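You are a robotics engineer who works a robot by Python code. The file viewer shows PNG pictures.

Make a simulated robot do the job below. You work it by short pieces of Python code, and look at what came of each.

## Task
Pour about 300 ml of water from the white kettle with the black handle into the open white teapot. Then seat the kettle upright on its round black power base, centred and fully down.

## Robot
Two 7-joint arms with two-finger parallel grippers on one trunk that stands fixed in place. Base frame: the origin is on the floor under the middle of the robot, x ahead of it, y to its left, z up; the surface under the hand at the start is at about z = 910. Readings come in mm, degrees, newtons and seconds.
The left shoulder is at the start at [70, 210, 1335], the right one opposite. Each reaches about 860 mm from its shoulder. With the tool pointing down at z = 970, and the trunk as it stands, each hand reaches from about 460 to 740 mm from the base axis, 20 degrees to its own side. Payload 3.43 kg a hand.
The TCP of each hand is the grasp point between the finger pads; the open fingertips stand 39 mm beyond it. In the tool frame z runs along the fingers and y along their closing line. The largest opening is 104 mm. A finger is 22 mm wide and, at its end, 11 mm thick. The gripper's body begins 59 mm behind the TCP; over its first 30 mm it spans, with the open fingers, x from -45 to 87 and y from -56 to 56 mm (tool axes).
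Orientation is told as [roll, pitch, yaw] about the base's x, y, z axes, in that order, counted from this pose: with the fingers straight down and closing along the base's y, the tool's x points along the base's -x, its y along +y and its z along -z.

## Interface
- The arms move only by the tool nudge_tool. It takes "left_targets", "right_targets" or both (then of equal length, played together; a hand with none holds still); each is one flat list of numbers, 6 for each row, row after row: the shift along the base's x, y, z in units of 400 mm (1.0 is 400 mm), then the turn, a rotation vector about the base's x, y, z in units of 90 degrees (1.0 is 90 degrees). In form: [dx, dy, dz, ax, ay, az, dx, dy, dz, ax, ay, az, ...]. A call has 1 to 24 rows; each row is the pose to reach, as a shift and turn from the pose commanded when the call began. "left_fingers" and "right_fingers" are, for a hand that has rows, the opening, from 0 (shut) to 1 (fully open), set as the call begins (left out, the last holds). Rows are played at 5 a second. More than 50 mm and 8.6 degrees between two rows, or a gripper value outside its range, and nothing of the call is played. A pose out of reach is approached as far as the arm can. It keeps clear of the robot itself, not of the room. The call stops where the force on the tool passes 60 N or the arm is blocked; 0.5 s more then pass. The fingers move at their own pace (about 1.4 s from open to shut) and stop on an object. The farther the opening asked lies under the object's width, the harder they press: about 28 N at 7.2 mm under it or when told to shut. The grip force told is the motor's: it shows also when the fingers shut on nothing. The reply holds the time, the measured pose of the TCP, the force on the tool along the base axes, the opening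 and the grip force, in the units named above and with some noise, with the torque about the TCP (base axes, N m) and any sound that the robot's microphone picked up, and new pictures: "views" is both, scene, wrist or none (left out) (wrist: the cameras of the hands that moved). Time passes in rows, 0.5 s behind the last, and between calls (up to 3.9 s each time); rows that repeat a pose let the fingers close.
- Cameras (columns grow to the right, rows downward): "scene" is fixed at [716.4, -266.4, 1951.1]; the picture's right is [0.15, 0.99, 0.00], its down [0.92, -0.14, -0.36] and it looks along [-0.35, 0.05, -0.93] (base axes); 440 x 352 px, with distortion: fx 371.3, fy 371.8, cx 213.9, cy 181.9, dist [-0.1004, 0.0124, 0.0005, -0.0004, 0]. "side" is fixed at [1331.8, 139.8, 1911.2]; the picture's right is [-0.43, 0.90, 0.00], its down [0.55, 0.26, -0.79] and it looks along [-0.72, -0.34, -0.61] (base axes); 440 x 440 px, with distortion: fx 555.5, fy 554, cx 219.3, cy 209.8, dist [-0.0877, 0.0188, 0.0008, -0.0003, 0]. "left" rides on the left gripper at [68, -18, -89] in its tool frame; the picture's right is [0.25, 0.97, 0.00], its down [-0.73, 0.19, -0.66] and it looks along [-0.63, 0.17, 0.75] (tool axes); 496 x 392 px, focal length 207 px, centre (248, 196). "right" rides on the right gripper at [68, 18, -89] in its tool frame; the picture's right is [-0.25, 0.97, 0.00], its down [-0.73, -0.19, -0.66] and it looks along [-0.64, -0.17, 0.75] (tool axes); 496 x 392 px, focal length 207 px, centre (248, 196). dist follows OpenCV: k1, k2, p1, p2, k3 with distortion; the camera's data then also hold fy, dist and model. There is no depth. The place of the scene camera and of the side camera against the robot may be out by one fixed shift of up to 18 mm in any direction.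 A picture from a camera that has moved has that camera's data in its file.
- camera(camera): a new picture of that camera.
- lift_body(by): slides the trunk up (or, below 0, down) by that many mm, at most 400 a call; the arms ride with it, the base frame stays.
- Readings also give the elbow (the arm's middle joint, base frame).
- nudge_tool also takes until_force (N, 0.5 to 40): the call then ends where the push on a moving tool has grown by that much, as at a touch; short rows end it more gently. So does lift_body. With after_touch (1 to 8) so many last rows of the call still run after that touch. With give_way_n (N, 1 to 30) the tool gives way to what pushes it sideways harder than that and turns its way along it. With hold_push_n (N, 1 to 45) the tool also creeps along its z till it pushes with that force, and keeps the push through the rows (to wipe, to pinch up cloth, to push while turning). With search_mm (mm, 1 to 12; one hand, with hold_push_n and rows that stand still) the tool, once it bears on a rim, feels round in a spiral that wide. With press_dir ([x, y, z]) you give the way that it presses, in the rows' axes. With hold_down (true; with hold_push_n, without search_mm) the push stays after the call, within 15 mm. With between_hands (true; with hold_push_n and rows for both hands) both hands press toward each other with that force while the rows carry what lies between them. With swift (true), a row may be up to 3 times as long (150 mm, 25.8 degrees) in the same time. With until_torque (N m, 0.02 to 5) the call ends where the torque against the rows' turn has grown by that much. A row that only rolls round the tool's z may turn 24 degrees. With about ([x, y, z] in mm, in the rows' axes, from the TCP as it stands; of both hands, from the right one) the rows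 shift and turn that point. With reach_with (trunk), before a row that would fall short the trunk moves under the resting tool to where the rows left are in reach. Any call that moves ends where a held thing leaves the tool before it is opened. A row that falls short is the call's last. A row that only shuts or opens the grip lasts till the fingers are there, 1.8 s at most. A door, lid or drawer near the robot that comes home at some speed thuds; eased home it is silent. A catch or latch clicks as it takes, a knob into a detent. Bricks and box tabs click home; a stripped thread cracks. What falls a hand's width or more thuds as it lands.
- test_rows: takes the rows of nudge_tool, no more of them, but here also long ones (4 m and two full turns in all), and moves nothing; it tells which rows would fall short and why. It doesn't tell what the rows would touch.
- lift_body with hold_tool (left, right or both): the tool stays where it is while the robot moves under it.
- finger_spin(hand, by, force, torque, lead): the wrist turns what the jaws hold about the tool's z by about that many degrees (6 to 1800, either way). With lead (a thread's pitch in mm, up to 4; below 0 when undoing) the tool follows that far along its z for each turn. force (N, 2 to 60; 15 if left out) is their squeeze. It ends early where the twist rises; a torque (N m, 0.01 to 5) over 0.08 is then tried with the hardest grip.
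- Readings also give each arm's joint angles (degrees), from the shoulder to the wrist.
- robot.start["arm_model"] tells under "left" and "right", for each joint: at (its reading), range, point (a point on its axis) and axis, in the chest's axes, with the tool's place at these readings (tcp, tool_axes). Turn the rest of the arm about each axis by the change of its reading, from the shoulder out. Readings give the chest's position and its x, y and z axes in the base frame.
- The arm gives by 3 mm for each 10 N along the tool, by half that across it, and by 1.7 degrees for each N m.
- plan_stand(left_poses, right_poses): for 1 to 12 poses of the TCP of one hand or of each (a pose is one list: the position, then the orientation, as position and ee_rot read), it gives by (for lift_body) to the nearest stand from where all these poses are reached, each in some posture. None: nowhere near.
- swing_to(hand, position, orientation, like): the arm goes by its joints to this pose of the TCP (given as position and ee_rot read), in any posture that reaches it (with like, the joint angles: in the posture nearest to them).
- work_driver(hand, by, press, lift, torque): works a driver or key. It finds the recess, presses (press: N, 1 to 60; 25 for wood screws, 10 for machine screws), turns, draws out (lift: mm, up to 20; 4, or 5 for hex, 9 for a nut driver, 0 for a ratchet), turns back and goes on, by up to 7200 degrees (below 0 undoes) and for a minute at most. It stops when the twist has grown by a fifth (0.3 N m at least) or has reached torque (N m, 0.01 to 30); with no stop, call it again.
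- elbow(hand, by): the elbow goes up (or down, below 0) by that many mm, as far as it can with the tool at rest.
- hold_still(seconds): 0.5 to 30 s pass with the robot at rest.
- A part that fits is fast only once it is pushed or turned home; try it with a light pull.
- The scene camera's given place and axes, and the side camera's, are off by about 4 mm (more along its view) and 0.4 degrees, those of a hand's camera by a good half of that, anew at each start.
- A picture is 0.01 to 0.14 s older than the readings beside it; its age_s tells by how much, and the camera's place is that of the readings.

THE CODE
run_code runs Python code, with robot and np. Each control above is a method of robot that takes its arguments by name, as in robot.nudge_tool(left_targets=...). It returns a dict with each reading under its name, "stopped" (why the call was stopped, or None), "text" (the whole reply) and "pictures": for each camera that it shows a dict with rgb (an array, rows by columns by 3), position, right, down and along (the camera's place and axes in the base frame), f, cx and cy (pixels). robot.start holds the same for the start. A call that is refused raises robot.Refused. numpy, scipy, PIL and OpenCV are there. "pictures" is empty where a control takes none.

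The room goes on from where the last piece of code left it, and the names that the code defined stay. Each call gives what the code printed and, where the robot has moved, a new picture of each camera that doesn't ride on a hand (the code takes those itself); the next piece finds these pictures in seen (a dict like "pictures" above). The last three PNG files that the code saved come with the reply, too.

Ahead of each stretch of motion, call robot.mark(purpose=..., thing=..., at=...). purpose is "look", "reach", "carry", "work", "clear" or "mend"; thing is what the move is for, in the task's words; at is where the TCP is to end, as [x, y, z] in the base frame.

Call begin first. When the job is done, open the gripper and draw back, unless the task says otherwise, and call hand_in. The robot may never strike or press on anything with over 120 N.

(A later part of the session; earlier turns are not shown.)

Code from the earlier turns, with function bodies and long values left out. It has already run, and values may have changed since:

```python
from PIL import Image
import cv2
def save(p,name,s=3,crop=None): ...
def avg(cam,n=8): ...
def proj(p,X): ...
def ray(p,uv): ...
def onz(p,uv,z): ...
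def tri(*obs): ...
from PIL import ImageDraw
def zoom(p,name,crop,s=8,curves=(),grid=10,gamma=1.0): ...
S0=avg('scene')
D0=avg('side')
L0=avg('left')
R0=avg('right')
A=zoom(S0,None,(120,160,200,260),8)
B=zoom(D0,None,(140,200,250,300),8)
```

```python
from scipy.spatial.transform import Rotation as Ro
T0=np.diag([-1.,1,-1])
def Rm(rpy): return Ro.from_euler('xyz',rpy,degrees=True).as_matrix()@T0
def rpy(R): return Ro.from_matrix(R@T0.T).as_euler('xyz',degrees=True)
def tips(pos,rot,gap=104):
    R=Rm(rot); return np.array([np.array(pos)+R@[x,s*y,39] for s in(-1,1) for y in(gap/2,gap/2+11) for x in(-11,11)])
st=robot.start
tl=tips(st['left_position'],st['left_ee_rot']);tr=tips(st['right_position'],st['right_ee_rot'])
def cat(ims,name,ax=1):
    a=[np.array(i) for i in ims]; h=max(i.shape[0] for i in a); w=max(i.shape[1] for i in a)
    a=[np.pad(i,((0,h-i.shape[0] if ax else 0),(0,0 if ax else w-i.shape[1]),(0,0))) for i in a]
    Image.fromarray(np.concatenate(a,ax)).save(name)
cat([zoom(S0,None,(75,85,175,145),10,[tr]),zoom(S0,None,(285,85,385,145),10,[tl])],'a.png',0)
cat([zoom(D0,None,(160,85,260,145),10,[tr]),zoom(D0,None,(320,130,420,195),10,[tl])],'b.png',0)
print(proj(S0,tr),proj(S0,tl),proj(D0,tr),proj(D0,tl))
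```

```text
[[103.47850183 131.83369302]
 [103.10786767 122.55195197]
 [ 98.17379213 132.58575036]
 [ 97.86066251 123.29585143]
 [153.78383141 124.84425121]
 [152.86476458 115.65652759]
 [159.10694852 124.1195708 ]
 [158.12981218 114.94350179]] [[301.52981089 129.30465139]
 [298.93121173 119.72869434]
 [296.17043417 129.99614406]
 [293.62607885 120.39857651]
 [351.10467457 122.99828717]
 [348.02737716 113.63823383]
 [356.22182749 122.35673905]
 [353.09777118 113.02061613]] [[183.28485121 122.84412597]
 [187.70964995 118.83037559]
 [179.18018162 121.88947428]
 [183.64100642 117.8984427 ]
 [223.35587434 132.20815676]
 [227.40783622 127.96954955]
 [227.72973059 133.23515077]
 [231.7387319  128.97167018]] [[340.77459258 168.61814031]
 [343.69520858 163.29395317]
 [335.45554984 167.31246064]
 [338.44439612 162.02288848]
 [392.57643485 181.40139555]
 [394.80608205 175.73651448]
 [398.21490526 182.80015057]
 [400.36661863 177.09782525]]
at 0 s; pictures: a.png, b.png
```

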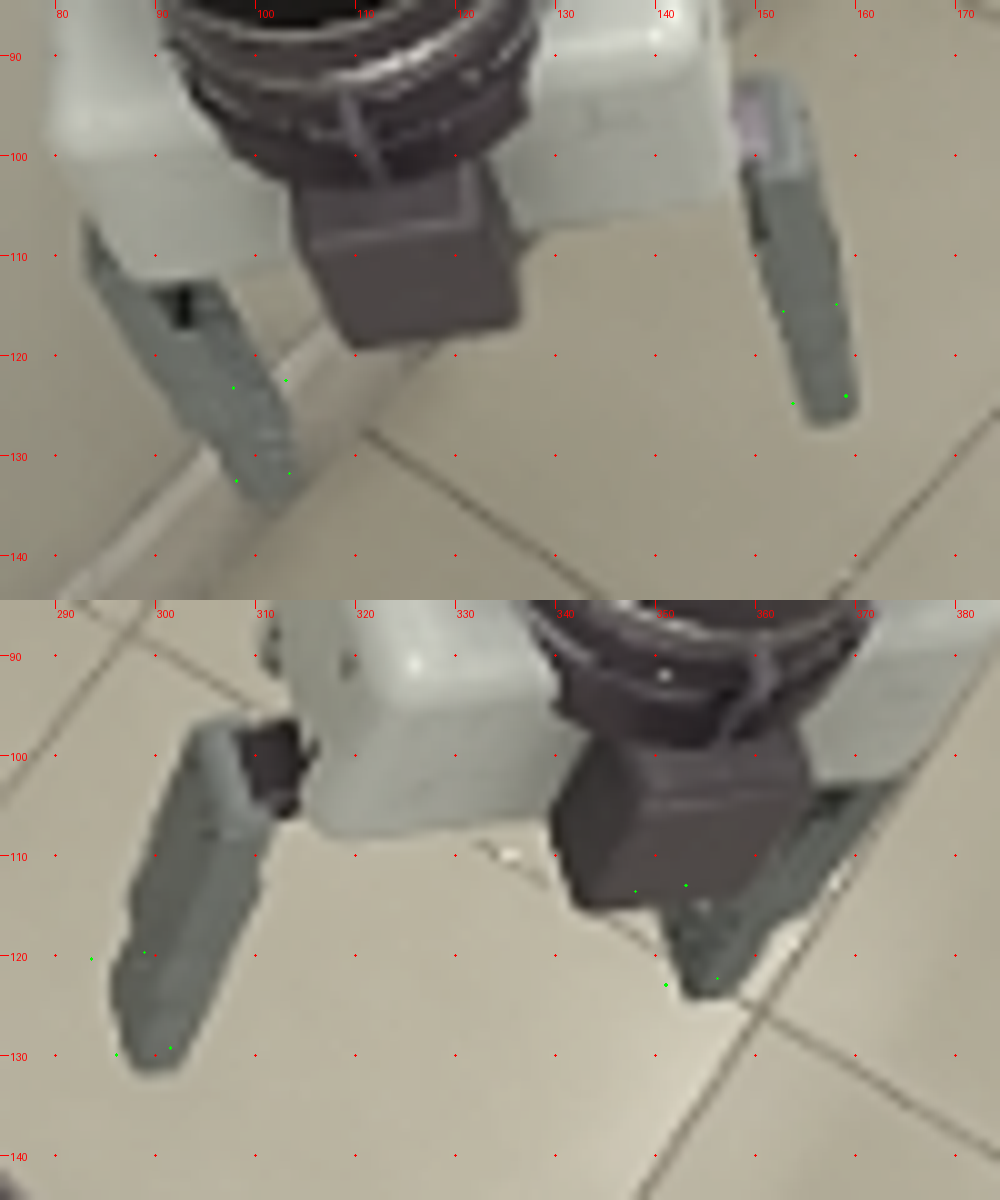

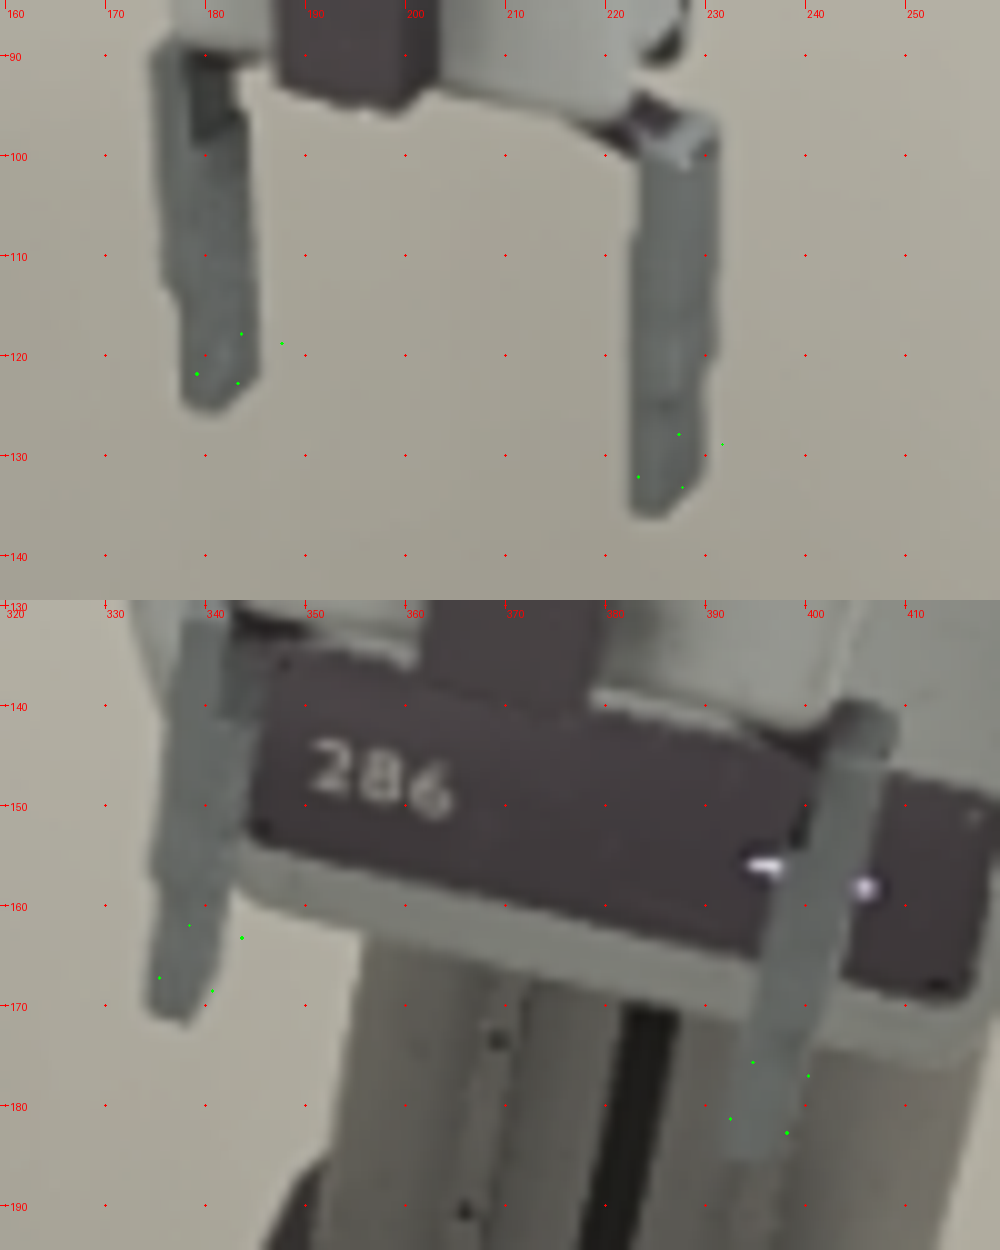

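```python
from scipy.optimize import least_squares
def adj(p,x):
    q=dict(p);R=Ro.from_rotvec(np.radians(x[3:6])).as_matrix()
    q['position']=p['position']+x[:3]
    for k in('right','down','along'): q[k]=R@p[k]
    return q
raw=dict(S=S0,D=D0,L=L0,R=R0)
pts=dict(
 mouth=dict(S=(156.3,203.0),D=(193.6,237.0),R=(265.6,118.8)),
 tsp=dict(S=(132.6,244.9),D=(148.1,253.4),R=(243.7,171.4)),
 hole=dict(S=(250,340.5),D=(192.7,409.4),R=(343.7,204.7)),
 bh=dict(S=(184.5,291),D=(164.3,328),R=(292.7,181),L=(89.3,130.5)),
 knob=dict(S=(287.5,267.2),D=(267.2,301.8),L=(165.2,202.5)),
 sw1=dict(S=(305.3,242.3),D=(321.5,356.3),L=(232,134),R=(437.3,123.6)),
 sw2=dict(S=(310.6,248.8),D=(323,363.5),L=(233.8,142)),
 corner=dict(S=(171.8,154.5),D=(240.5,234.3)),
 sp1=dict(D=(140,395),R=(311.5,218.5)),
 sp2=dict(D=(112.3,407.3),R=(303.3,230)),
 lip=dict(S=(290,299.5),D=(253,337.3),L=(167,213)),
 hingeL=dict(S=(286,235.5),D=(291.3,290),L=(178.6,165),R=(448.5,177.5)),
 hingeR=dict(S=(274.3,236.5),D=(275.7,284.3),L=(163.6,162.3)),
)
known=[]
for h,obs in(('right',[((102,135),(179.6,125.7)),((157.6,127),(224.2,136.1))]),('left',[((299.7,131.7),(336.2,171.4)),((355,124.4),(394.2,185.6))])):
    for s,(a,b) in zip((-1,1),obs):
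        X=np.array(st[h+'_position'])+Rm(st[h+'_ee_rot'])@[-11,s*57.5,39]
        known+=[('S',X,a),('D',X,b)]
names=list(pts)
def res(x):
    C={k:adj(raw[k],x[6*i:6*i+6]) for i,k in enumerate('SDLR')}
    r=[]
    for i,k in enumerate('SDLR'):
        r+=list(x[6*i:6*i+3]/(10 if k in'SD' else 2.2))+list(x[6*i+3:6*i+6]/(.35 if k in 'SD' else .22))
    for j,n in enumerate(names):
        for k,uv in pts[n].items(): r+=list((proj(C[k],x[24+3*j:27+3*j])[0]-uv)/.6)
    for k,X,uv in known: r+=list((proj(C[k],X)[0]-uv)/.6)
    return np.array(r)
# pixel centres: cx=248 for a 496 px picture means the edge convention
for k in 'LR': raw[k]=dict(raw[k],cx=247.5,cy=195.5)
x0=np.r_[np.zeros(24),np.concatenate([tri(*[(raw[k],uv) for k,uv in pts[n].items()])[0] for n in names])]
s=least_squares(res,x0,loss='soft_l1');print(s.cost,len(s.fun));print(s.x[:24].reshape(4,6).round(2))
C={k:adj(raw[k],s.x[6*i:6*i+6]) for i,k in enumerate('SDLR')};camx=s.x[:24].reshape(4,6).copy()
for j,n in enumerate(names):
    X=s.x[24+3*j:27+3*j];print(n,X.round(1),[(k,(proj(C[k],X)[0]-uv).round(1)) for k,uv in pts[n].items()])
```

```text
12.99741058390498 118
[[-3.89  0.44  0.89 -0.21  0.09 -0.08]
 [-3.05 -2.38  3.55  0.    0.13 -0.19]
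 [ 1.72  3.18  1.63  0.01 -0.1   0.06]
 [-0.32 -3.17 -1.72 -0.23  0.09 -0.  ]]
mouth [ 395.2 -374.3 1020.7] [('S', array([ 0.2, -0.2])), ('D', array([0.2, 0.1])), ('R', array([-0.3,  0.2]))]
tsp [ 498.4 -445.1 1022.5] [('S', array([0.2, 0. ])), ('D', array([-0.2, -0.1])), ('R', array([-0. , -0.1]))]
hole [ 772.8 -184.2  919.8] [('S', array([-0. ,  0.3])), ('D', array([ 0. , -0.1])), ('R', array([ 0.1, -0.3]))]
bh [ 622.7 -334.7  936.1] [('S', array([0.2, 0.1])), ('D', array([-0. ,  0.1])), ('R', array([0.2, 0.1])), ('L', array([-0.2, -0.3]))]
knob [ 624.4  -93.2 1134.3] [('S', array([-0.1,  0.1])), ('D', array([0.4, 0.1])), ('L', array([-0.3, -0. ]))]
sw1 [543.1  13.7 931.7] [('S', array([-0.1,  0. ])), ('D', array([0.1, 0.1])), ('L', array([-0.1, -0.2])), ('R', array([0.1, 0.2]))]
sw2 [563.   22.9 935.1] [('S', array([-0.2, -0.2])), ('D', array([0.2, 0.1])), ('L', array([-0.1,  0.2]))]
corner [ 206.6 -325.9  905.5] [('S', array([-0.1,  0.1])), ('D', array([ 0.1, -0. ]))]
sp1 [ 798.  -292.   934.1] [('D', array([-0., -0.])), ('R', array([ 0., -0.]))]
sp2 [ 848.5 -325.   937.2] [('D', array([0.1, 0. ])), ('R', array([-0.2,  0.2]))]
lip [ 690.9  -95.6 1101.8] [('S', array([-0. , -0.2])), ('D', array([-0.6, -0.1])), ('L', array([1. , 0.1]))]
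hingeL [ 549.   -74.6 1106.4] [('S', array([ 0.1, -0.2])), ('D', array([-2.3, -0.4])), ('L', array([1. , 0.6])), ('R', array([-0.2, -0.4]))]
hingeR [ 547.9 -103.3 1108.2] [('S', array([-0.2,  0.1])), ('D', array([0.3, 0. ])), ('L', array([-0.1,  0. ]))]
at 0 s; pictures: none, as the robot has not moved
```

```python
def circ(c,r,n=90,R=np.eye(3)):
    t=np.linspace(0,2*np.pi,n,endpoint=False);return np.array(c)+(np.stack([r*np.cos(t),r*np.sin(t),0*t],1))@R.T
def fitc(obs,x0,z=None):
    def f(x):
        zz=x[2] if z is None else z
        return [np.linalg.norm(onz(p,uv,zz)[:2]-x[:2])-x[3] for p,l in obs for uv in l]
    s=least_squares(f,x0);return s.x.round(1),np.round(s.fun,1)
print('foot',fitc([(C['S'],[(243.5,272),(250,292),(260,300.3),(272,303),(282,301.7)]),(C['D'],[(230,378),(240,391),(250,396.8),(266,399.4),(280,397.2),(290,391.8),(298,383)]),(C['L'],[(170,119.5),(177,116.7),(197,118),(207,124.5),(214.5,134)]),(C['R'],[(371,132.5),(380,128.3),(389,126.5)])],[620,-93,910,78]))
print('mouth',fitc([(C['S'],[(141.4,204),(171.2,202),(157,189.3),(155.5,216.9)]),(C['D'],[(178,237),(209.2,236.5),(194,227.3),(193,246.6)]),(C['R'],[(244.8,120),(286.4,117.5),(267,98.6),(264,139.3)]),(C['L'],[(23.3,28),(12,40),(17,7)])],[395,-374,1020,38]))
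print('base top rim',fitc([(C['S'],[(84,316),(118,280),(115,350.3),(100,285.7),(89,298),(90,337)]),(C['D'],[(95,286.7),(70,294),(60,302),(115,291),(126,305)]),(C['R'],[(240,219.3),(215,213),(255,214.5)]),(C['L'],[(38,156),(50,153.3),(5,145.3)])],[660,-520,930,90]))
print('base foot',fitc([(C['D'],[(85,350),(100,347.3),(115,339),(125,327),(68,347.2)]),(C['R'],[(235,173.2),(220,176),(250,176.2)]),(C['L'],[(0,84),(20,91.7),(40,106),(55,123.5)]),(C['S'],[(152.4,314)])],[660,-520,910,90]))
print('base inner',fitc([(C['S'],[(88.8,316),(119,284),(114,346),(147.5,314),(103,288.7)]),(C['D'],[(95,291.3),(56.3,320),(70,298.5),(114,296)])],[660,-520,925,80]))
print('lid',fitc([(C['S'],[(258.5,262),(310.5,265),(295,240.5),(305,249),(265,244.5)]),(C['D'],[(239,307),(299.3,309),(266,285.3),(290,326),(250,289)]),(C['L'],[(198.5,192),(190,174.5),(160,164)]),(C['R'],[(463.3,192),(459,183)])],[615,-92,1105,60]))
```

```text
foot (array([611.4, -92.9, 910. ,  78. ]), array([ 0.2,  0.1,  0.5, -0.4,  0.3,  0.4,  0.2,  0.3, -1. , -0.6, -0.3,
        1.2, -1. , -1.3,  0.3, -0.2, -0.3,  0.6,  0.9,  0.1]))
mouth (array([ 396.9, -374. , 1023.3,   38.8]), array([ 1.3, -0.2, -0.4, -1.2, -0.2,  0.4, -1.1, -1.6,  0.7, -0.1, -0.1,
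       -0.5,  1.3,  1.8, -0.1]))
base top rim (array([ 657. , -518.4,  928.4,   90.6]), array([ 0.4, -0.5, -1.2,  1.4,  1. ,  0.1,  1.2, -0.7, -1.7,  0.7, -3. ,
        0.3,  0.7,  1.4,  0.8,  1.1, -2. ]))
base foot (array([ 659.1, -520.2,  912.5,   91.7]), array([ 0.5,  0.8, -0.1, -0.7, -0.5,  1.3,  0.7,  3.3, -1.6, -1.2, -1.5,
       -0.3, -0.6]))
base inner (array([ 656.2, -519.1,  924.2,   79.4]), array([-0.7, -0.3,  0.7, -0.2,  1. , -0.5, -0.5,  0.6, -0. ]))
lid (array([ 611.1,  -92.9, 1107.3,   59.7]), array([-1.5,  0.4, -0.8, -0.4, -0. , -0.1, -1.5,  0.3,  0.6,  1.4, -0. ,
        1.4, -0.1,  0.2, -0. ]))
at 0 s; pictures: none, as the robot has not moved
```

```python
K=np.array([611.3,-92.9,910.])
def Rz(a): return Ro.from_euler('z',a,degrees=True).as_matrix()
def Ry(a): return Ro.from_euler('y',a,degrees=True).as_matrix()
def Rx(a): return Ro.from_euler('x',a,degrees=True).as_matrix()
def hline(x,n=12):
    yaw,z0,r1,z1,r2,z2,z3,c1,c2=x[:9]
    A=np.array([60,z0]);B=np.array([r1,z1]);Cc=np.array([r2,z2]);Dd=np.array([50,z3])
    u=lambda a:a/np.linalg.norm(a)
    t=np.linspace(0,1,n)[:,None]
    bz=lambda a,b,c:(1-t)**2*a+2*t*(1-t)*b+t*t*c
    b0=B+c1*u(A-B);b1=B+c1*u(Cc-B);c0=Cc+c2*u(B-Cc);c_1=Cc+c2*u(Dd-Cc)
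    pp=np.vstack([np.linspace(A,b0,40),bz(b0,B,b1),np.linspace(b1,c0,70),bz(c0,Cc,c_1),np.linspace(c_1,Dd,40)])
    return np.stack([-pp[:,0],0*pp[:,0],pp[:,1]],1)
sil=dict(R=[(388.5,132),(392,124),(397,116.5),(407,112),(415,115),(425,121.5),(440,131.5),(447,140),(449.3,150),(447,160),(440,171.5),(424.5,170.5),(430,162),(432.2,152),(430,145),(420,136),(410,128),(403.5,123.3),(400,131)],
 L=[(190,101.7),(185,105.5),(180,113.5),(174,124),(170,138),(169,150),(169,159),(180,160),(181,148),(183.5,135),(187,124),(196,109),(195.3,122)],
 S=[(273,211.7),(278.5,215),(281,224),(282.5,233),(264.3,225),(264.5,238),(268,216),(273.5,230)],
 D=[(290,275.5),(296.5,282),(283.5,280.5),(281.3,285),(295.5,294)])
def hres(x):
    H=hline(x,25);r=[]
    for k,l in sil.items():
        for uv in l:
            d=Rz(x[0]).T@ray(C[k],uv);o=Rz(x[0]).T@(C[k]['position']-K)
            sc=np.array([1,x[9]/x[10],1]);d=d*sc;d/=np.linalg.norm(d);o=o*sc
            r.append(np.linalg.norm(np.cross(H-o,d),axis=1).min()-x[9])
    return np.r_[r,(x[7]-20)/8,(x[8]-25)/8]
s=least_squares(hres,[-3,35,125,35,130,175,180,20,25,11,11],loss='soft_l1');hx=s.x;print(hx.round(1),s.fun.round(1))
H=hline(hx)@Rz(hx[0]).T+K
cat([zoom(C['R'],None,(355,95,480,220),6,[H]),zoom(C['L'],None,(125,90,245,225),6,[H])],'a.png')
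cat([zoom(C['S'],None,(225,200,330,315),6,[H]),zoom(C['D'],None,(215,265,335,410),6,[H])],'b.png')
```

```text
[ -3.1  27.7 126.2  46.5 121.8 182.4 174.3  26.5  36.9  11.   10.4] [-0.6 -0.1 -0.4  0.4  0.2  0.4  0.3 -0.1  0.   0.1 -0.2  0.1 -0.9  0.8
  1.2  0.7  0.2 -1.3  0.1 -0.7  0.  -0.2 -0.3  0.1 -0.1 -0.8  0.2 -0.1
  0.3 -2.3 -1.1  0.1  0.6  0.3  0.2  0.7  0.2  1.2  1.2 -1.4 -0.  -0.1
  0.4 -0.6 -0.2  0.8  1.5]
at 0 s; pictures: a.png, b.png
```

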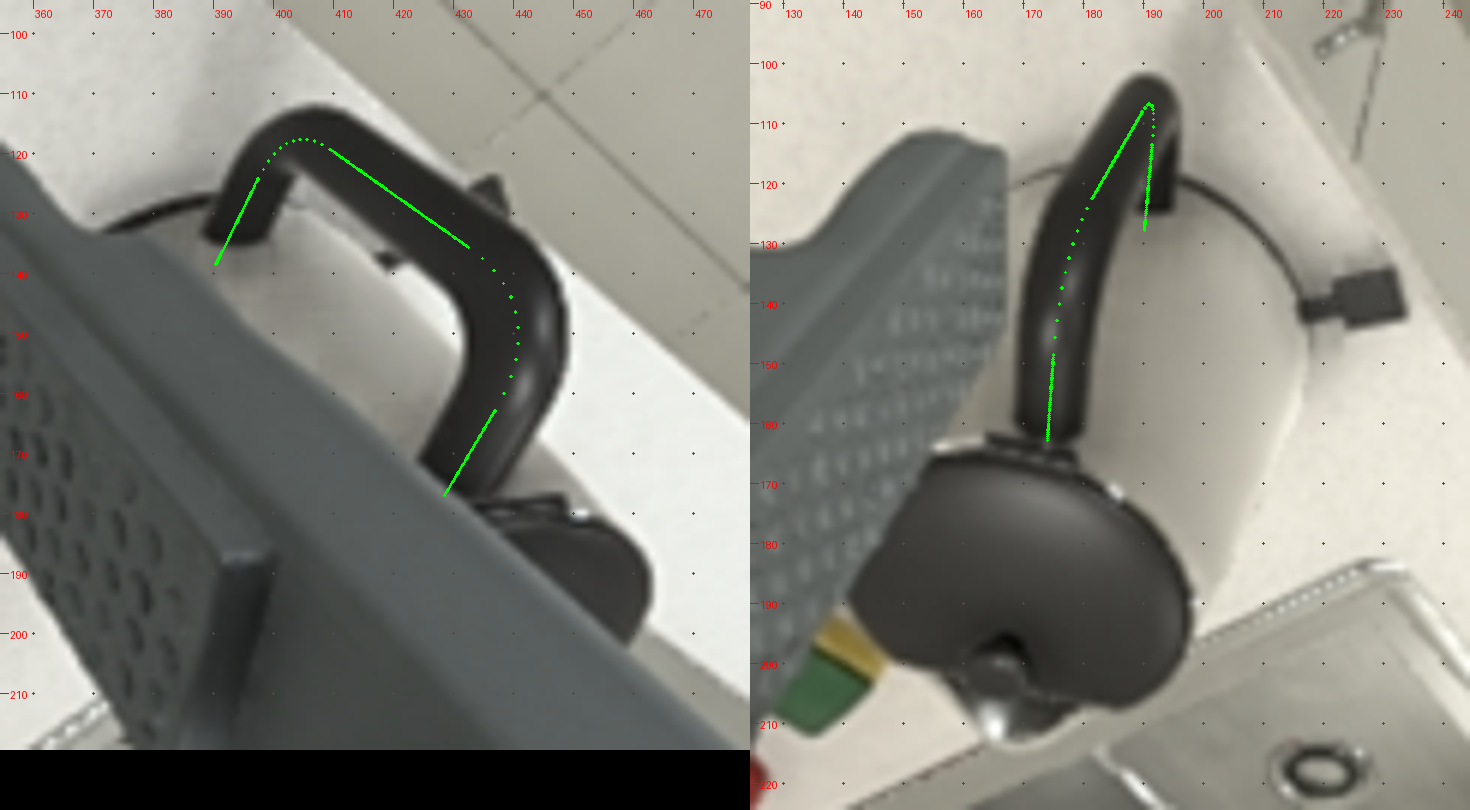

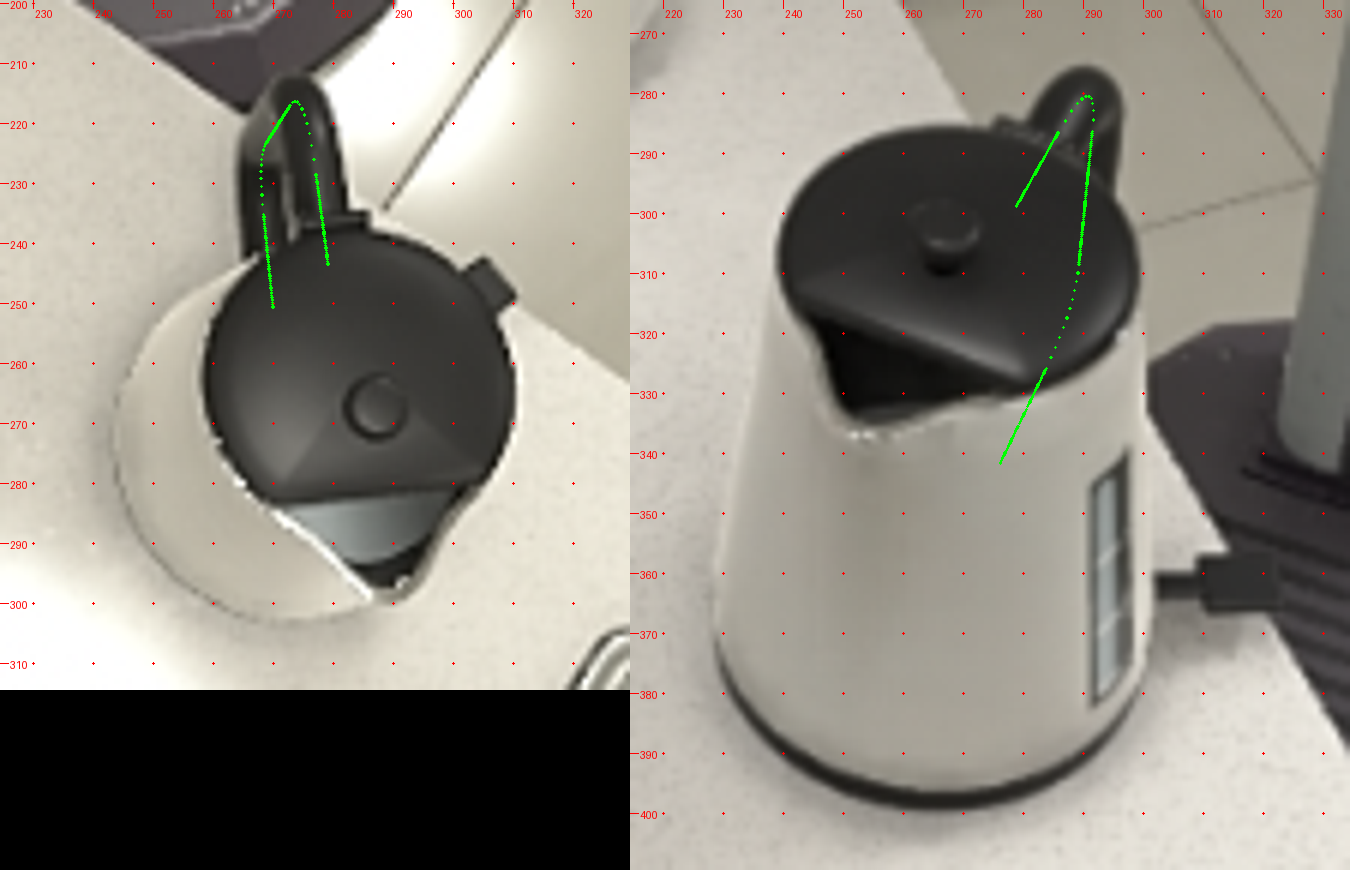

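```python
Rt=Rm(st['right_ee_rot']);pt=np.array(st['right_position'])
cur=[np.array([pt+Rt@[x,s*52,z] for s in(-1,1) for x in(-11,11) for z in zs]) for zs in([39,30,20,10],[0],[-10,-20,-30,-39,-50,-59])]
cat([zoom(raw['R'],None,(65,140,200,305),5,cur,gamma=.6,grid=0),zoom(raw['R'],None,(320,100,496,270),5,cur,gamma=.6,grid=0)],'a.png')
for n,uv in dict(back=(34,322),front=(439,345),front2=(265,218)).items(): print(n,onz(C['S'],uv,910).round())
print('ramekin',tri((C['S'],(182.5,347.5)),(C['D'],(121.5,366.5))))
print('spray',onz(C['D'],(65,415),910),onz(C['R'],(277,228),910))
zoom(D0,'b.png',(275,325,310,392),14,grid=0)
```

```text
back [ 647. -755.  910.]
front [876. 321. 910.]
front2 [451. -80. 910.]
ramekin (array([ 761.6, -357.8,  947.1]), [array([-0.2,  0.2]), array([ 0.3, -0. ])])
spray [ 893.04124103 -414.85533325  910.        ] [ 846.5137467  -415.01270055  910.        ]
at 0 s; pictures: a.png, b.png
```

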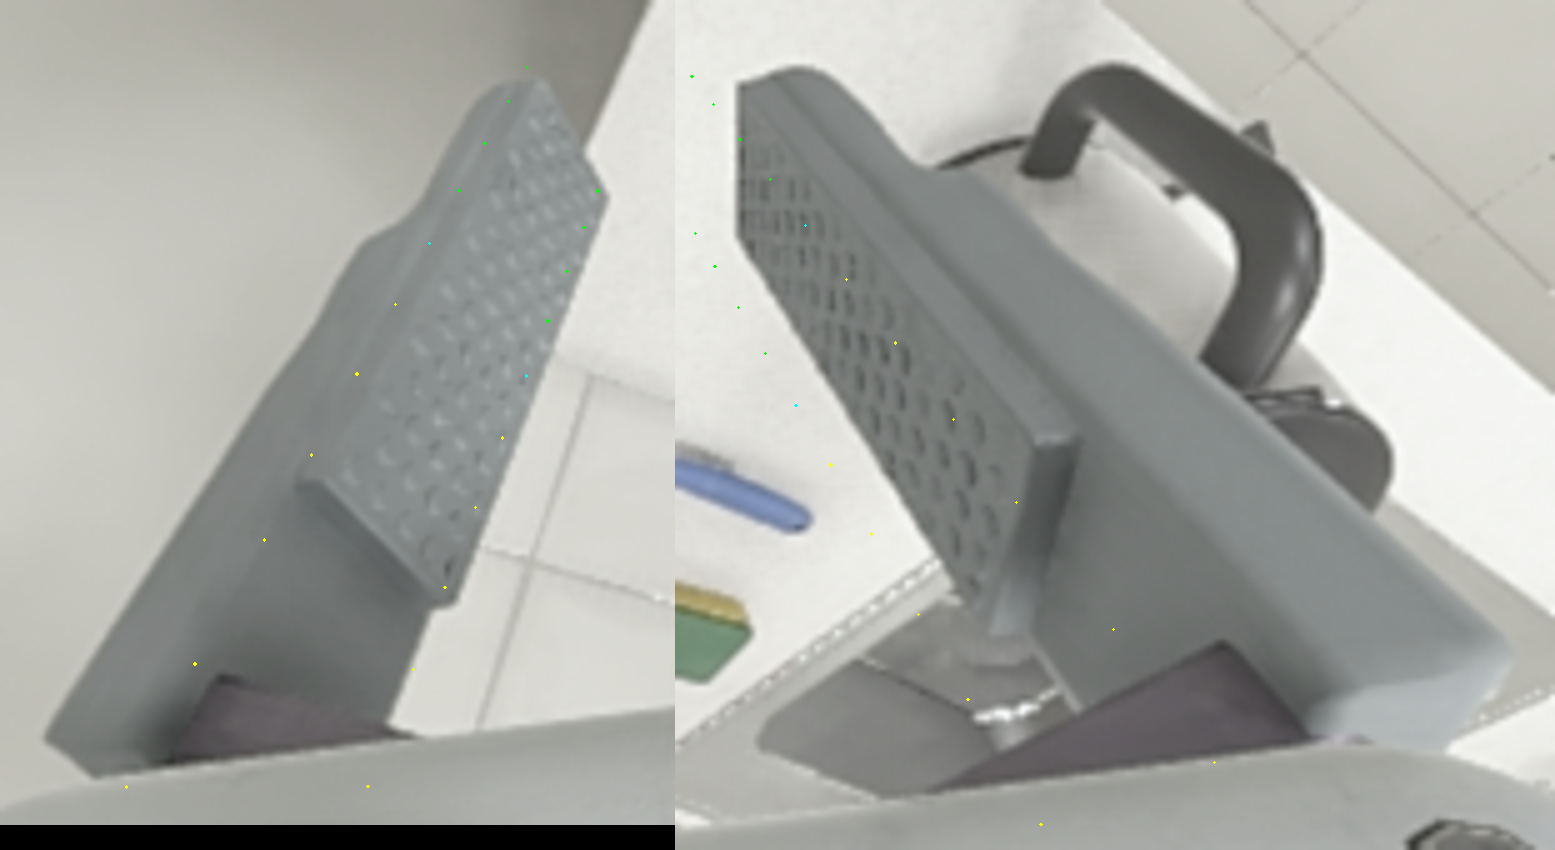

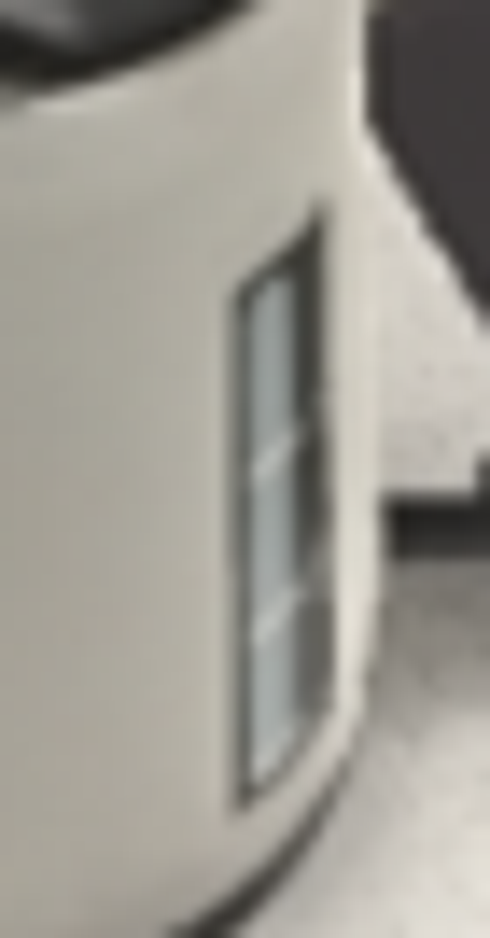

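```python
AL=40.
def Rg(al=None): return Ry(-(90-(AL if al is None else al)))@T0   # tool axes in the kettle's frame
Pk=np.array([-123.,0,143]); Gk=Pk+Rg()@[0,0,25]
LIP=np.array([79.,0,191]); M=np.array([396.,-374.2,1022]); B=np.array([657.,-519,922])
def tool(kp,head,tilt=0,ref=np.zeros(3)):
    R=Rz(head)@Ry(tilt); return np.array(kp,float)+R@(Gk-ref), R@Rg()
cmd=(np.array(st['right_position']),Rm(st['right_ee_rot']))
def rows(poses,c=None):
    c=c or cmd; o=[]
    for p,R in poses: o+=list((p-c[0])/400)+list(Ro.from_matrix(R@c[1].T).as_rotvec(degrees=True)/90)
    return [float(v) for v in o]
g=tool(K,-3);print(g[0],rpy(g[1]))
pre=(g[0]-g[1][:,2]*110,g[1])
for hd in(-65,-80):
    way=[pre,g,tool(K+[0,0,60],-3),tool([520,-260,1130],hd/2-10,20,LIP),tool(M+[0,0,60],hd,45,LIP),tool(M+[0,0,25],hd,60,LIP),tool(M+[0,0,25],hd,80,LIP),tool(M+[0,0,70],hd,45,LIP),tool([560,-380,1180],-60,15,LIP),tool(B+[0,0,60],-50),tool(B,-50)]
    print(robot.test_rows(right_targets=rows(way))['text'])
```

```text
[ 507.59343237  -87.46496909 1036.93030976] [-1.98784668e-16 -5.00000000e+01 -3.00000000e+00]
right hand would fall short: row 1, 2, 3, 4, 5, 6, 7, 8, 9, 10, 11 (row 1: joint 2, 4 at its end (1 is at the shoulder); short by 275.0 mm and 35.0 degrees; another posture of the arm reaches the last pose; with reach_with the robot looks for a place from which the rows are in reach)
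right hand would fall short: row 1, 2, 3, 4, 5, 6, 7, 8, 9, 10, 11 (row 1: joint 2, 4 at its end (1 is at the shoulder); short by 275.0 mm and 35.0 degrees; another posture of the arm reaches the last pose; with reach_with the robot looks for a place from which the rows are in reach)
at 0 s; pictures: scene, side
```

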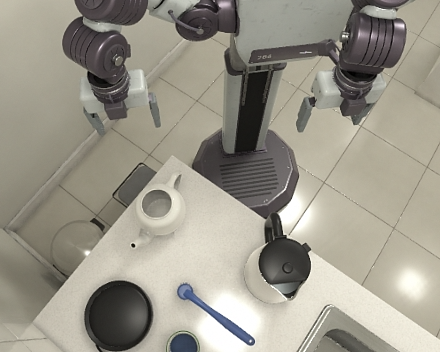

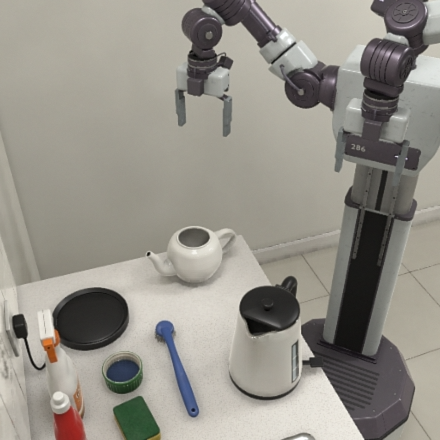

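```python
AM=st['arm_model'];CH=np.array(st['chest position']);CA=np.array(st['chest axes']).T
def rod(a,t):
    Kx=np.array([[0,-a[2],a[1]],[a[2],0,-a[0]],[-a[1],a[0],0]]);return np.eye(3)+np.sin(t)*Kx+(1-np.cos(t))*Kx@Kx
MD={h:dict(at=np.array(m['at']),rg=np.array(m['range']),p=np.array(m['point']),a=np.array(m['axis'])/np.linalg.norm(m['axis'],axis=1)[:,None],t=np.array(m['tcp']),R=Ro.from_matrix(np.array(m['tool_axes']).T).as_matrix()) for h,m in AM.items()}
def fk(q,h='right',dz=0):
    m=MD[h];R=CA.copy();t=CH+[0,0,dz];Ps=[];As=[]
    for i in range(7):
        Ps.append(R@m['p'][i]+t);As.append(R@m['a'][i])
        Ri=rod(m['a'][i],np.radians(q[i]-m['at'][i]));t=t+R@(m['p'][i]-Ri@m['p'][i]);R=R@Ri
    return R@m['t']+t,R@m['R'],np.array(Ps),np.array(As)
def ik(pose,q,h='right',dz=0,it=60,cen=0.0):
    m=MD[h];q=np.array(q,float);mid=m['rg'].mean(1);hw=(m['rg'][:,1]-m['rg'][:,0])/2
    for k in range(it):
        p,R,Ps,As=fk(q,h,dz)
        e=np.r_[(pose[0]-p)/300,Ro.from_matrix(pose[1]@R.T).as_rotvec()]
        if np.linalg.norm(e)<3e-4 and (cen==0 or k>it-8): break
        J=np.vstack([np.cross(As,p-Ps).T/300,As.T]);Ji=J.T@np.linalg.inv(J@J.T+1e-4*np.eye(6))
        d=Ji@e
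        if cen and k<it-8: u=(q-mid)/hw; d+=(np.eye(7)-Ji@J)@(-cen*u**5*100/hw)
        d*=min(1,.35/max(np.abs(d).max(),1e-9));q=np.clip(q+np.degrees(d),m['rg'][:,0],m['rg'][:,1])
    return q,np.linalg.norm(e)
def marg(q,h='right'): r=MD[h]['rg'];return np.minimum(q-r[:,0],r[:,1]-q).min()
for h in('left','right'):
    f=fk(st[h+'_joint angles'],h);print(f[0].round(1),f[2].round())
rng=np.random.default_rng(0)
def sols(pose,h='right',dz=0,n=25):
    out=[]
    for i in range(n):
        q,e=ik(pose,rng.uniform(*MD[h]['rg'].T),h,dz,90,.25)
        if e<2e-3 and all(np.abs(q-o).max()>20 for o in out): out.append(q)
    return out
fl=lambda P:(P[0],P[1]@Rz(180))
for dz in(0,100):
  for n,P_ in dict(pre=pre,g=g,pour=tool(M+[0,0,25],-75,68,LIP),seat=tool(B,-50),seat5=tool(B,5)).items():
    print(dz,n,P_[0].round())
    for q in sols(P_,dz=dz): print('   ',q.round(),round(marg(q)),fk(q,dz=dz)[2][3].round(),fk(q,dz=dz)[2][5].round())
```

```text
[ 373.7   11.7 1346. ] [[  69.  139. 1335.]
 [  69.  210. 1335.]
 [ 117.  226. 1429.]
 [ 243.  235. 1645.]
 [ 315.   29. 1590.]
 [ 373.   12. 1546.]
 [ 373.   12. 1491.]]
[ 308.1 -380.8 1325.6] [[  69. -139. 1335.]
 [  69. -209. 1335.]
 [  64. -288. 1406.]
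 [  80. -466. 1582.]
 [ 268. -342. 1577.]
 [ 308. -381. 1525.]
 [ 308. -381. 1470.]]
0 pre [ 423.  -83. 1108.]
0 g [ 508.  -87. 1037.]
    [ 27.  22. -45. 125. -28. -97.  79.] 18 [ 243. -323. 1045.] [ 355.  -79. 1165.]
    [ 48.  32. -82. 125.  19. -96.  66.] 19 [ 309. -371. 1126.] [ 355.  -79. 1165.]
    [ 105.   -7. -141.  124.  -75.  -51. -127.] 6 [ 413. -147. 1404.] [ 355.  -79. 1165.]
0 pour [ 363. -251. 1193.]
    [ 130.   62. -114.  131.  -71.   32. -122.] 13 [ 225. -509. 1450.] [ 379. -310. 1382.]
    [ -30.  127.   34.  131.  -50.   32. -121.] 13 [ 206. -481. 1520.] [ 379. -310. 1382.]
    [ 141.  -12.  131.  131.   57.   32. -118.] 11 [ 306. -156. 1596.] [ 379. -310. 1382.]
0 seat [ 590. -439. 1049.]
    [ 101.   41. -131.   95.  -69.  -43. -163.] 9 [ 350. -426. 1371.] [ 492. -322. 1177.]
    [ 27.  37. -14. 100. -29. -92.  86.] 23 [ 228. -419. 1094.] [ 492. -322. 1177.]
    [ 41. -12.  27.  95.  71. -44. -63.] 11 [ 319. -151. 1087.] [ 492. -322. 1177.]
    [ 30.  41. -33. 100.  28. -92.  48.] 23 [ 229. -432. 1107.] [ 492. -322. 1177.]
    [  99.  -20.  132.  101.    5.  -20. -110.] 3 [ 409. -108. 1370.] [ 492. -322. 1177.]
0 seat5 [ 554. -528. 1049.]
    [  9.  70.  -5.  90. -43. -12.  74.] 41 [ 119. -541. 1215.] [ 401. -541. 1177.]
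    [108.  31. 136.  87.  64. -23. 143.] 11 [ 356. -409. 1405.] [ 401. -541. 1177.]
    [ 59.  83. -79.  93. -20.  -5.  89.] 51 [ 133. -559. 1303.] [ 401. -541. 1177.]
    [  54.    2.   84.   92.  -24. -100.  -63.] 15 [ 359. -253. 1132.] [ 401. -541. 1177.]
    [  48.    4.   65.   92.   30. -100.  -97.] 15 [ 341. -262. 1111.] [ 401. -541. 1177.]
    [-52. 111.   5.  93.   8.  -4. 107.] 14 [ 189. -541. 1389.] [ 401. -541. 1177.]
100 pre [ 423.  -83. 1108.]
    [  44.   32.  -85.  134.  -13. -105.  100.] 10 [ 292. -372. 1209.] [ 271.  -75. 1236.]
    [  25.   26.  -57.  134.  -38. -105.  100.] 10 [ 224. -344. 1144.] [ 271.  -75. 1236.]
100 g [ 508.  -87. 1037.]
    [  85.    1. -135.  109.  -76.  -65. -144.] 8 [ 422. -196. 1381.] [ 355.  -79. 1165.]
    [  55.   30. -107.  113.   25.  -84.   82.] 31 [ 329. -362. 1245.] [ 355.  -79. 1165.]
    [  5.  -1. -39. 110.  63. -57. -28.] 21 [ 122. -183. 1083.] [ 355.  -79. 1165.]
    [ 55.  31. -97. 113. -12. -84. 110.] 31 [ 328. -366. 1247.] [ 355.  -79. 1165.]
100 pour [ 363. -251. 1193.]
    [ 125.   -9.  134.  131.   56.   15. -122.] 13 [ 372. -173. 1620.] [ 379. -310. 1382.]
    [ -46.  129.   29.  131.  -41.   16. -126.] 13 [ 255. -478. 1578.] [ 379. -310. 1382.]
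    [ 110.   63. -112.  131.  -67.   15. -126.] 13 [ 247. -514. 1487.] [ 379. -310. 1382.]
100 seat [ 590. -439. 1049.]
    [ 23.  33. -33.  87.  42. -76.  36.] 39 [ 214. -387. 1162.] [ 492. -322. 1177.]
    [  87.   38. -130.   84.  -56.  -48. -169.] 3 [ 360. -412. 1400.] [ 492. -322. 1177.]
    [ 32.  46. -42.  89. -21. -79. 104.] 36 [ 228. -449. 1223.] [ 492. -322. 1177.]
    [ 23.  11.  -6.  84.  60. -59.  -9.] 24 [ 231. -272. 1124.] [ 492. -322. 1177.]
    [ 27.  43. -38.  90.   2. -79.  81.] 36 [ 215. -436. 1202.] [ 492. -322. 1177.]
    [ 82. -20. 127.  90.   0. -19. -97.] 3 [ 405. -109. 1370.] [ 492. -322. 1177.]
100 seat5 [ 554. -528. 1049.]
    [ 34.  74. -64.  82. -10.  -3.  81.] 62 [ 150. -543. 1340.] [ 401. -541. 1177.]
    [  51.    2.   85.   81.   18.  -87. -106.] 25 [ 348. -251. 1216.] [ 401. -541. 1177.]
    [ 86.  27. 135.  72.  66. -38. 155.] 12 [ 373. -391. 1393.] [ 401. -541. 1177.]
    [  7.  56.  -2.  79. -39. -12.  55.] 45 [ 123. -503. 1240.] [ 401. -541. 1177.]
    [ 45.   6.  91.  77. -50. -84. -45.] 29 [ 317. -275. 1187.] [ 401. -541. 1177.]
    [ 16.  69. -33.  81. -21.  -5.  71.] 63 [ 133. -534. 1302.] [ 401. -541. 1177.]
    [ 49.   2.  89.  81. -15. -87. -78.] 25 [ 337. -251. 1203.] [ 401. -541. 1177.]
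at 0 s; pictures: none, as the robot has not moved
```

```python
def isect(ps,as_):
    A=sum(np.eye(3)-np.outer(a,a) for a in as_);b=sum((np.eye(3)-np.outer(a,a))@p for p,a in zip(ps,as_));X=np.linalg.solve(A,b)
    return X,[round(np.linalg.norm(np.cross(X-p,a)),2) for p,a in zip(ps,as_)]
for h,m in MD.items():
    m['S'],e1=isect(m['p'][:3],m['a'][:3]);m['W'],e2=isect(m['p'][4:],m['a'][4:]);print(e1,e2)
def rv(a,t): return Ro.from_rotvec(np.outer(t,a)).as_matrix()
def pk1(a,u,v):
    u=u-np.outer(u@a,a);v=v-np.outer(v@a,a);return np.arctan2(np.cross(u,v)@a,(u*v).sum(1))
def dec(R,a1,a2,a3):
    v=R@a3;n=len(v);c=a1@a2;cr=np.cross(a1,a2)
    al=(c*(a2@a3)-v@a1)/(c*c-1);be=(c*(v@a1)-a2@a3)/(c*c-1)
    g2=(1-al**2-be**2-2*al*be*c)/(cr@cr);g_=np.sqrt(np.where(g2>-1e-4,np.maximum(g2,0),0));out=[]
    for s in(1,-1):
        z=np.outer(al,a1)+np.outer(be,a2)+np.outer(s*g_,cr)
        t2=pk1(a2,np.tile(a3,(n,1)),z);t1=pk1(a1,z,v)
        R3=(rv(a1,t1)@rv(a2,t2)).transpose(0,2,1)@R
        t3=pk1(a3,np.tile(a2,(n,1)),R3@a2);o=np.degrees(np.stack([t1,t2,t3],1));o[g2<-1e-4]=np.nan;out.append(o)
    return out
def manifold(pose,h='right',dz=0,n=120):
    m=MD[h];Rd=Ro.from_matrix(CA.T@pose[1]@m['R'].T).as_matrix();W=CA.T@(pose[0]-CH-[0,0,dz])+Rd@(m['W']-m['t']);d=np.linalg.norm(W-m['S'])
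    if 'tab' not in m:
        q4=np.linspace(2,144,300);dd=np.linalg.norm(rv(m['a'][3],np.radians(q4-m['at'][3]))@(m['W']-m['p'][3])+m['p'][3]-m['S'],axis=1);i=dd.argmax();m['tab']=(dd[i:][::-1],q4[i:][::-1])
    if not m['tab'][0][0]<d<m['tab'][0][-1]-5: return np.zeros((0,7)),np.zeros((0,3))
    q4=np.interp(d,*m['tab']);R4=rod(m['a'][3],np.radians(q4-m['at'][3]));w=R4@(m['W']-m['p'][3])+m['p'][3]-m['S'];u=(W-m['S'])/d
    Rs=rv(u,np.linspace(0,2*np.pi,n,endpoint=False))@Ro.align_vectors([u],[w/np.linalg.norm(w)])[0].as_matrix()
    Rw=(Rs@R4).transpose(0,2,1)@Rd;E=(Rs@(m['p'][3]-m['S'])+m['S'])@CA.T+CH+[0,0,dz]
    Q=np.vstack([np.c_[a,np.full(n,q4-m['at'][3]),b] for a in dec(Rs,*m['a'][:3]) for b in dec(Rw,*m['a'][4:])])+m['at']
    Q=(Q+180)%360-180;ok=((Q>m['rg'][:,0])&(Q<m['rg'][:,1])).all(1);return Q[ok],np.tile(E,(4,1))[ok]
from scipy.spatial.transform import Slerp
def dense(way,dp=25,da=4):
    o=[way[0]]
    for a,b in zip(way,way[1:]):
        r=Ro.from_matrix(b[1]@a[1].T).as_rotvec();n=int(max(1,np.ceil(np.linalg.norm(b[0]-a[0])/dp),np.ceil(np.degrees(np.linalg.norm(r))/da)))
        o+=[(a[0]+(b[0]-a[0])*t,Ro.from_rotvec(r*t).as_matrix()@a[1]) for t in np.arange(1,n+1)/n]
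    return o
def dp(path,h='right',dz=0,q0=None,step=16):
    rg=MD[h]['rg'];prev=None;hist=[]
    for i,P_ in enumerate(path):
        Q,E=manifold(P_,h,dz)
        if not len(Q): return -1,i
        mg=np.minimum(Q-rg[:,0],rg[:,1]-Q).min(1)
        if prev is None: v=mg if q0 is None else np.where(np.abs(Q-q0).max(1)<step,mg,-1);bk=None
        else:
            dd=np.abs(Q[:,None]-prev[0][None]).max(2);Mx=np.where(dd<step,prev[1][None]-dd*1e-3,-1);bk=Mx.argmax(1);v=np.minimum(mg,Mx.max(1))
        if v.max()<0: return -2,i
        prev=(Q,v);hist.append((Q,bk))
    j=v.argmax();best=v[j];tr_=[]
    for Q,bk in hist[::-1]:
        tr_.append(Q[j]); j=bk[j] if bk is not None else 0
    return best,np.array(tr_[::-1])
def job(hd,hs):
    return [g,tool(K+[0,0,60],-3),tool([570,-270,1180],(hd-3)/2,20,LIP),tool(M+[0,0,70],hd,48,LIP),tool(M+[0,0,25],hd,60,LIP),tool(M+[0,0,25],hd,78,LIP),tool(M+[0,0,80],hd,48,LIP),tool([560,-420,1210],(hd+hs)/2,20,LIP),tool(B+[0,0,90],hs),tool(B,hs)]
import time;t=time.time()
for flip in(0,1):
  for dz in(-100,0,100):
    for hd in(20,0,-20,-45,-65,-85):
        o=[]
        for hs in(5,-50):
            w=job(hd,hs);w=[fl(x) for x in w] if flip else w
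            pa=dense(w);b,tr_=dp(pa,'right',dz);o.append((round(b),tr_[0].round() if b>=0 else (tr_,len(pa))))
        print(flip,dz,hd,o)
print(time.time()-t,MD['right']['tab'][0][[0,-1]])
```

```text
[np.float64(0.01), np.float64(0.01), np.float64(0.01)] [np.float64(45.18), np.float64(32.39), np.float64(18.19)]
[np.float64(0.02), np.float64(0.02), np.float64(0.03)] [np.float64(43.69), np.float64(33.83), np.float64(15.96)]
0 -100 20 [(-1, (4, 60)), (-1, (4, 66))]
0 -100 0 [(-1, (4, 59)), (-1, (4, 62))]
0 -100 -20 [(-1, (4, 59)), (-1, (4, 59))]
0 -100 -45 [(-1, (5, 62)), (-1, (5, 59))]
0 -100 -65 [(-1, (55, 68)), (2, array([ 120.,   -6., -135.,  139.,  -79.,  -43., -118.]))]
0 -100 -85 [(-1, (63, 76)), (3, array([ 120.,   -6., -135.,  139.,  -79.,  -43., -118.]))]
0 0 20 [(-1, (5, 60)), (-1, (5, 66))]
0 0 0 [(-1, (5, 59)), (-1, (5, 62))]
0 0 -20 [(-1, (5, 59)), (-1, (5, 59))]
0 0 -45 [(-1, (6, 62)), (-1, (6, 59))]
0 0 -65 [(-1, (9, 68)), (-1, (9, 63))]
0 0 -85 [(-1, (56, 76)), (0, array([ 104.,  -13., -146.,  131.,  -83.,  -54., -110.]))]
0 100 20 [(-1, (7, 60)), (-1, (7, 66))]
0 100 0 [(-1, (7, 59)), (-1, (7, 62))]
0 100 -20 [(-1, (7, 59)), (-1, (7, 59))]
0 100 -45 [(-2, (6, 62)), (-2, (6, 59))]
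0 100 -65 [(-2, (6, 68)), (-2, (6, 63))]
0 100 -85 [(-2, (6, 76)), (-2, (6, 68))]
1 -100 20 [(-1, (5, 60)), (-1, (5, 66))]
1 -100 0 [(-1, (5, 59)), (-1, (5, 62))]
1 -100 -20 [(-1, (5, 59)), (-1, (5, 59))]
1 -100 -45 [(-1, (6, 62)), (-1, (6, 59))]
1 -100 -65 [(2, array([ 121.,    2., -132.,  140.,  -79.,  -43.,   53.])), (2, array([ 121.,    2., -132.,  140.,  -79.,  -43.,   53.]))]
1 -100 -85 [(3, array([ 121.,    2., -132.,  140.,  -79.,  -43.,   53.])), (3, array([ 121.,    2., -132.,  140.,  -79.,  -43.,   53.]))]
1 0 20 [(-1, (5, 60)), (-1, (5, 66))]
1 0 0 [(-1, (5, 59)), (-1, (5, 62))]
1 0 -20 [(-1, (5, 59)), (-1, (5, 59))]
1 0 -45 [(-1, (5, 62)), (-1, (5, 59))]
1 0 -65 [(-1, (8, 68)), (-1, (8, 63))]
1 0 -85 [(-1, (56, 76)), (2, array([ 106.,   -6., -145.,  132.,  -80.,  -56.,   63.]))]
1 100 20 [(-1, (7, 60)), (-1, (7, 66))]
1 100 0 [(-1, (7, 59)), (-1, (7, 62))]
1 100 -20 [(-1, (7, 59)), (-1, (7, 59))]
1 100 -45 [(-2, (6, 62)), (-2, (6, 59))]
1 100 -65 [(-2, (6, 68)), (-2, (6, 63))]
1 100 -85 [(-2, (6, 76)), (-2, (6, 68))]
1.5153164863586426 [280.46457186 592.83479799]
at 0 s; pictures: none, as the robot has not moved
```

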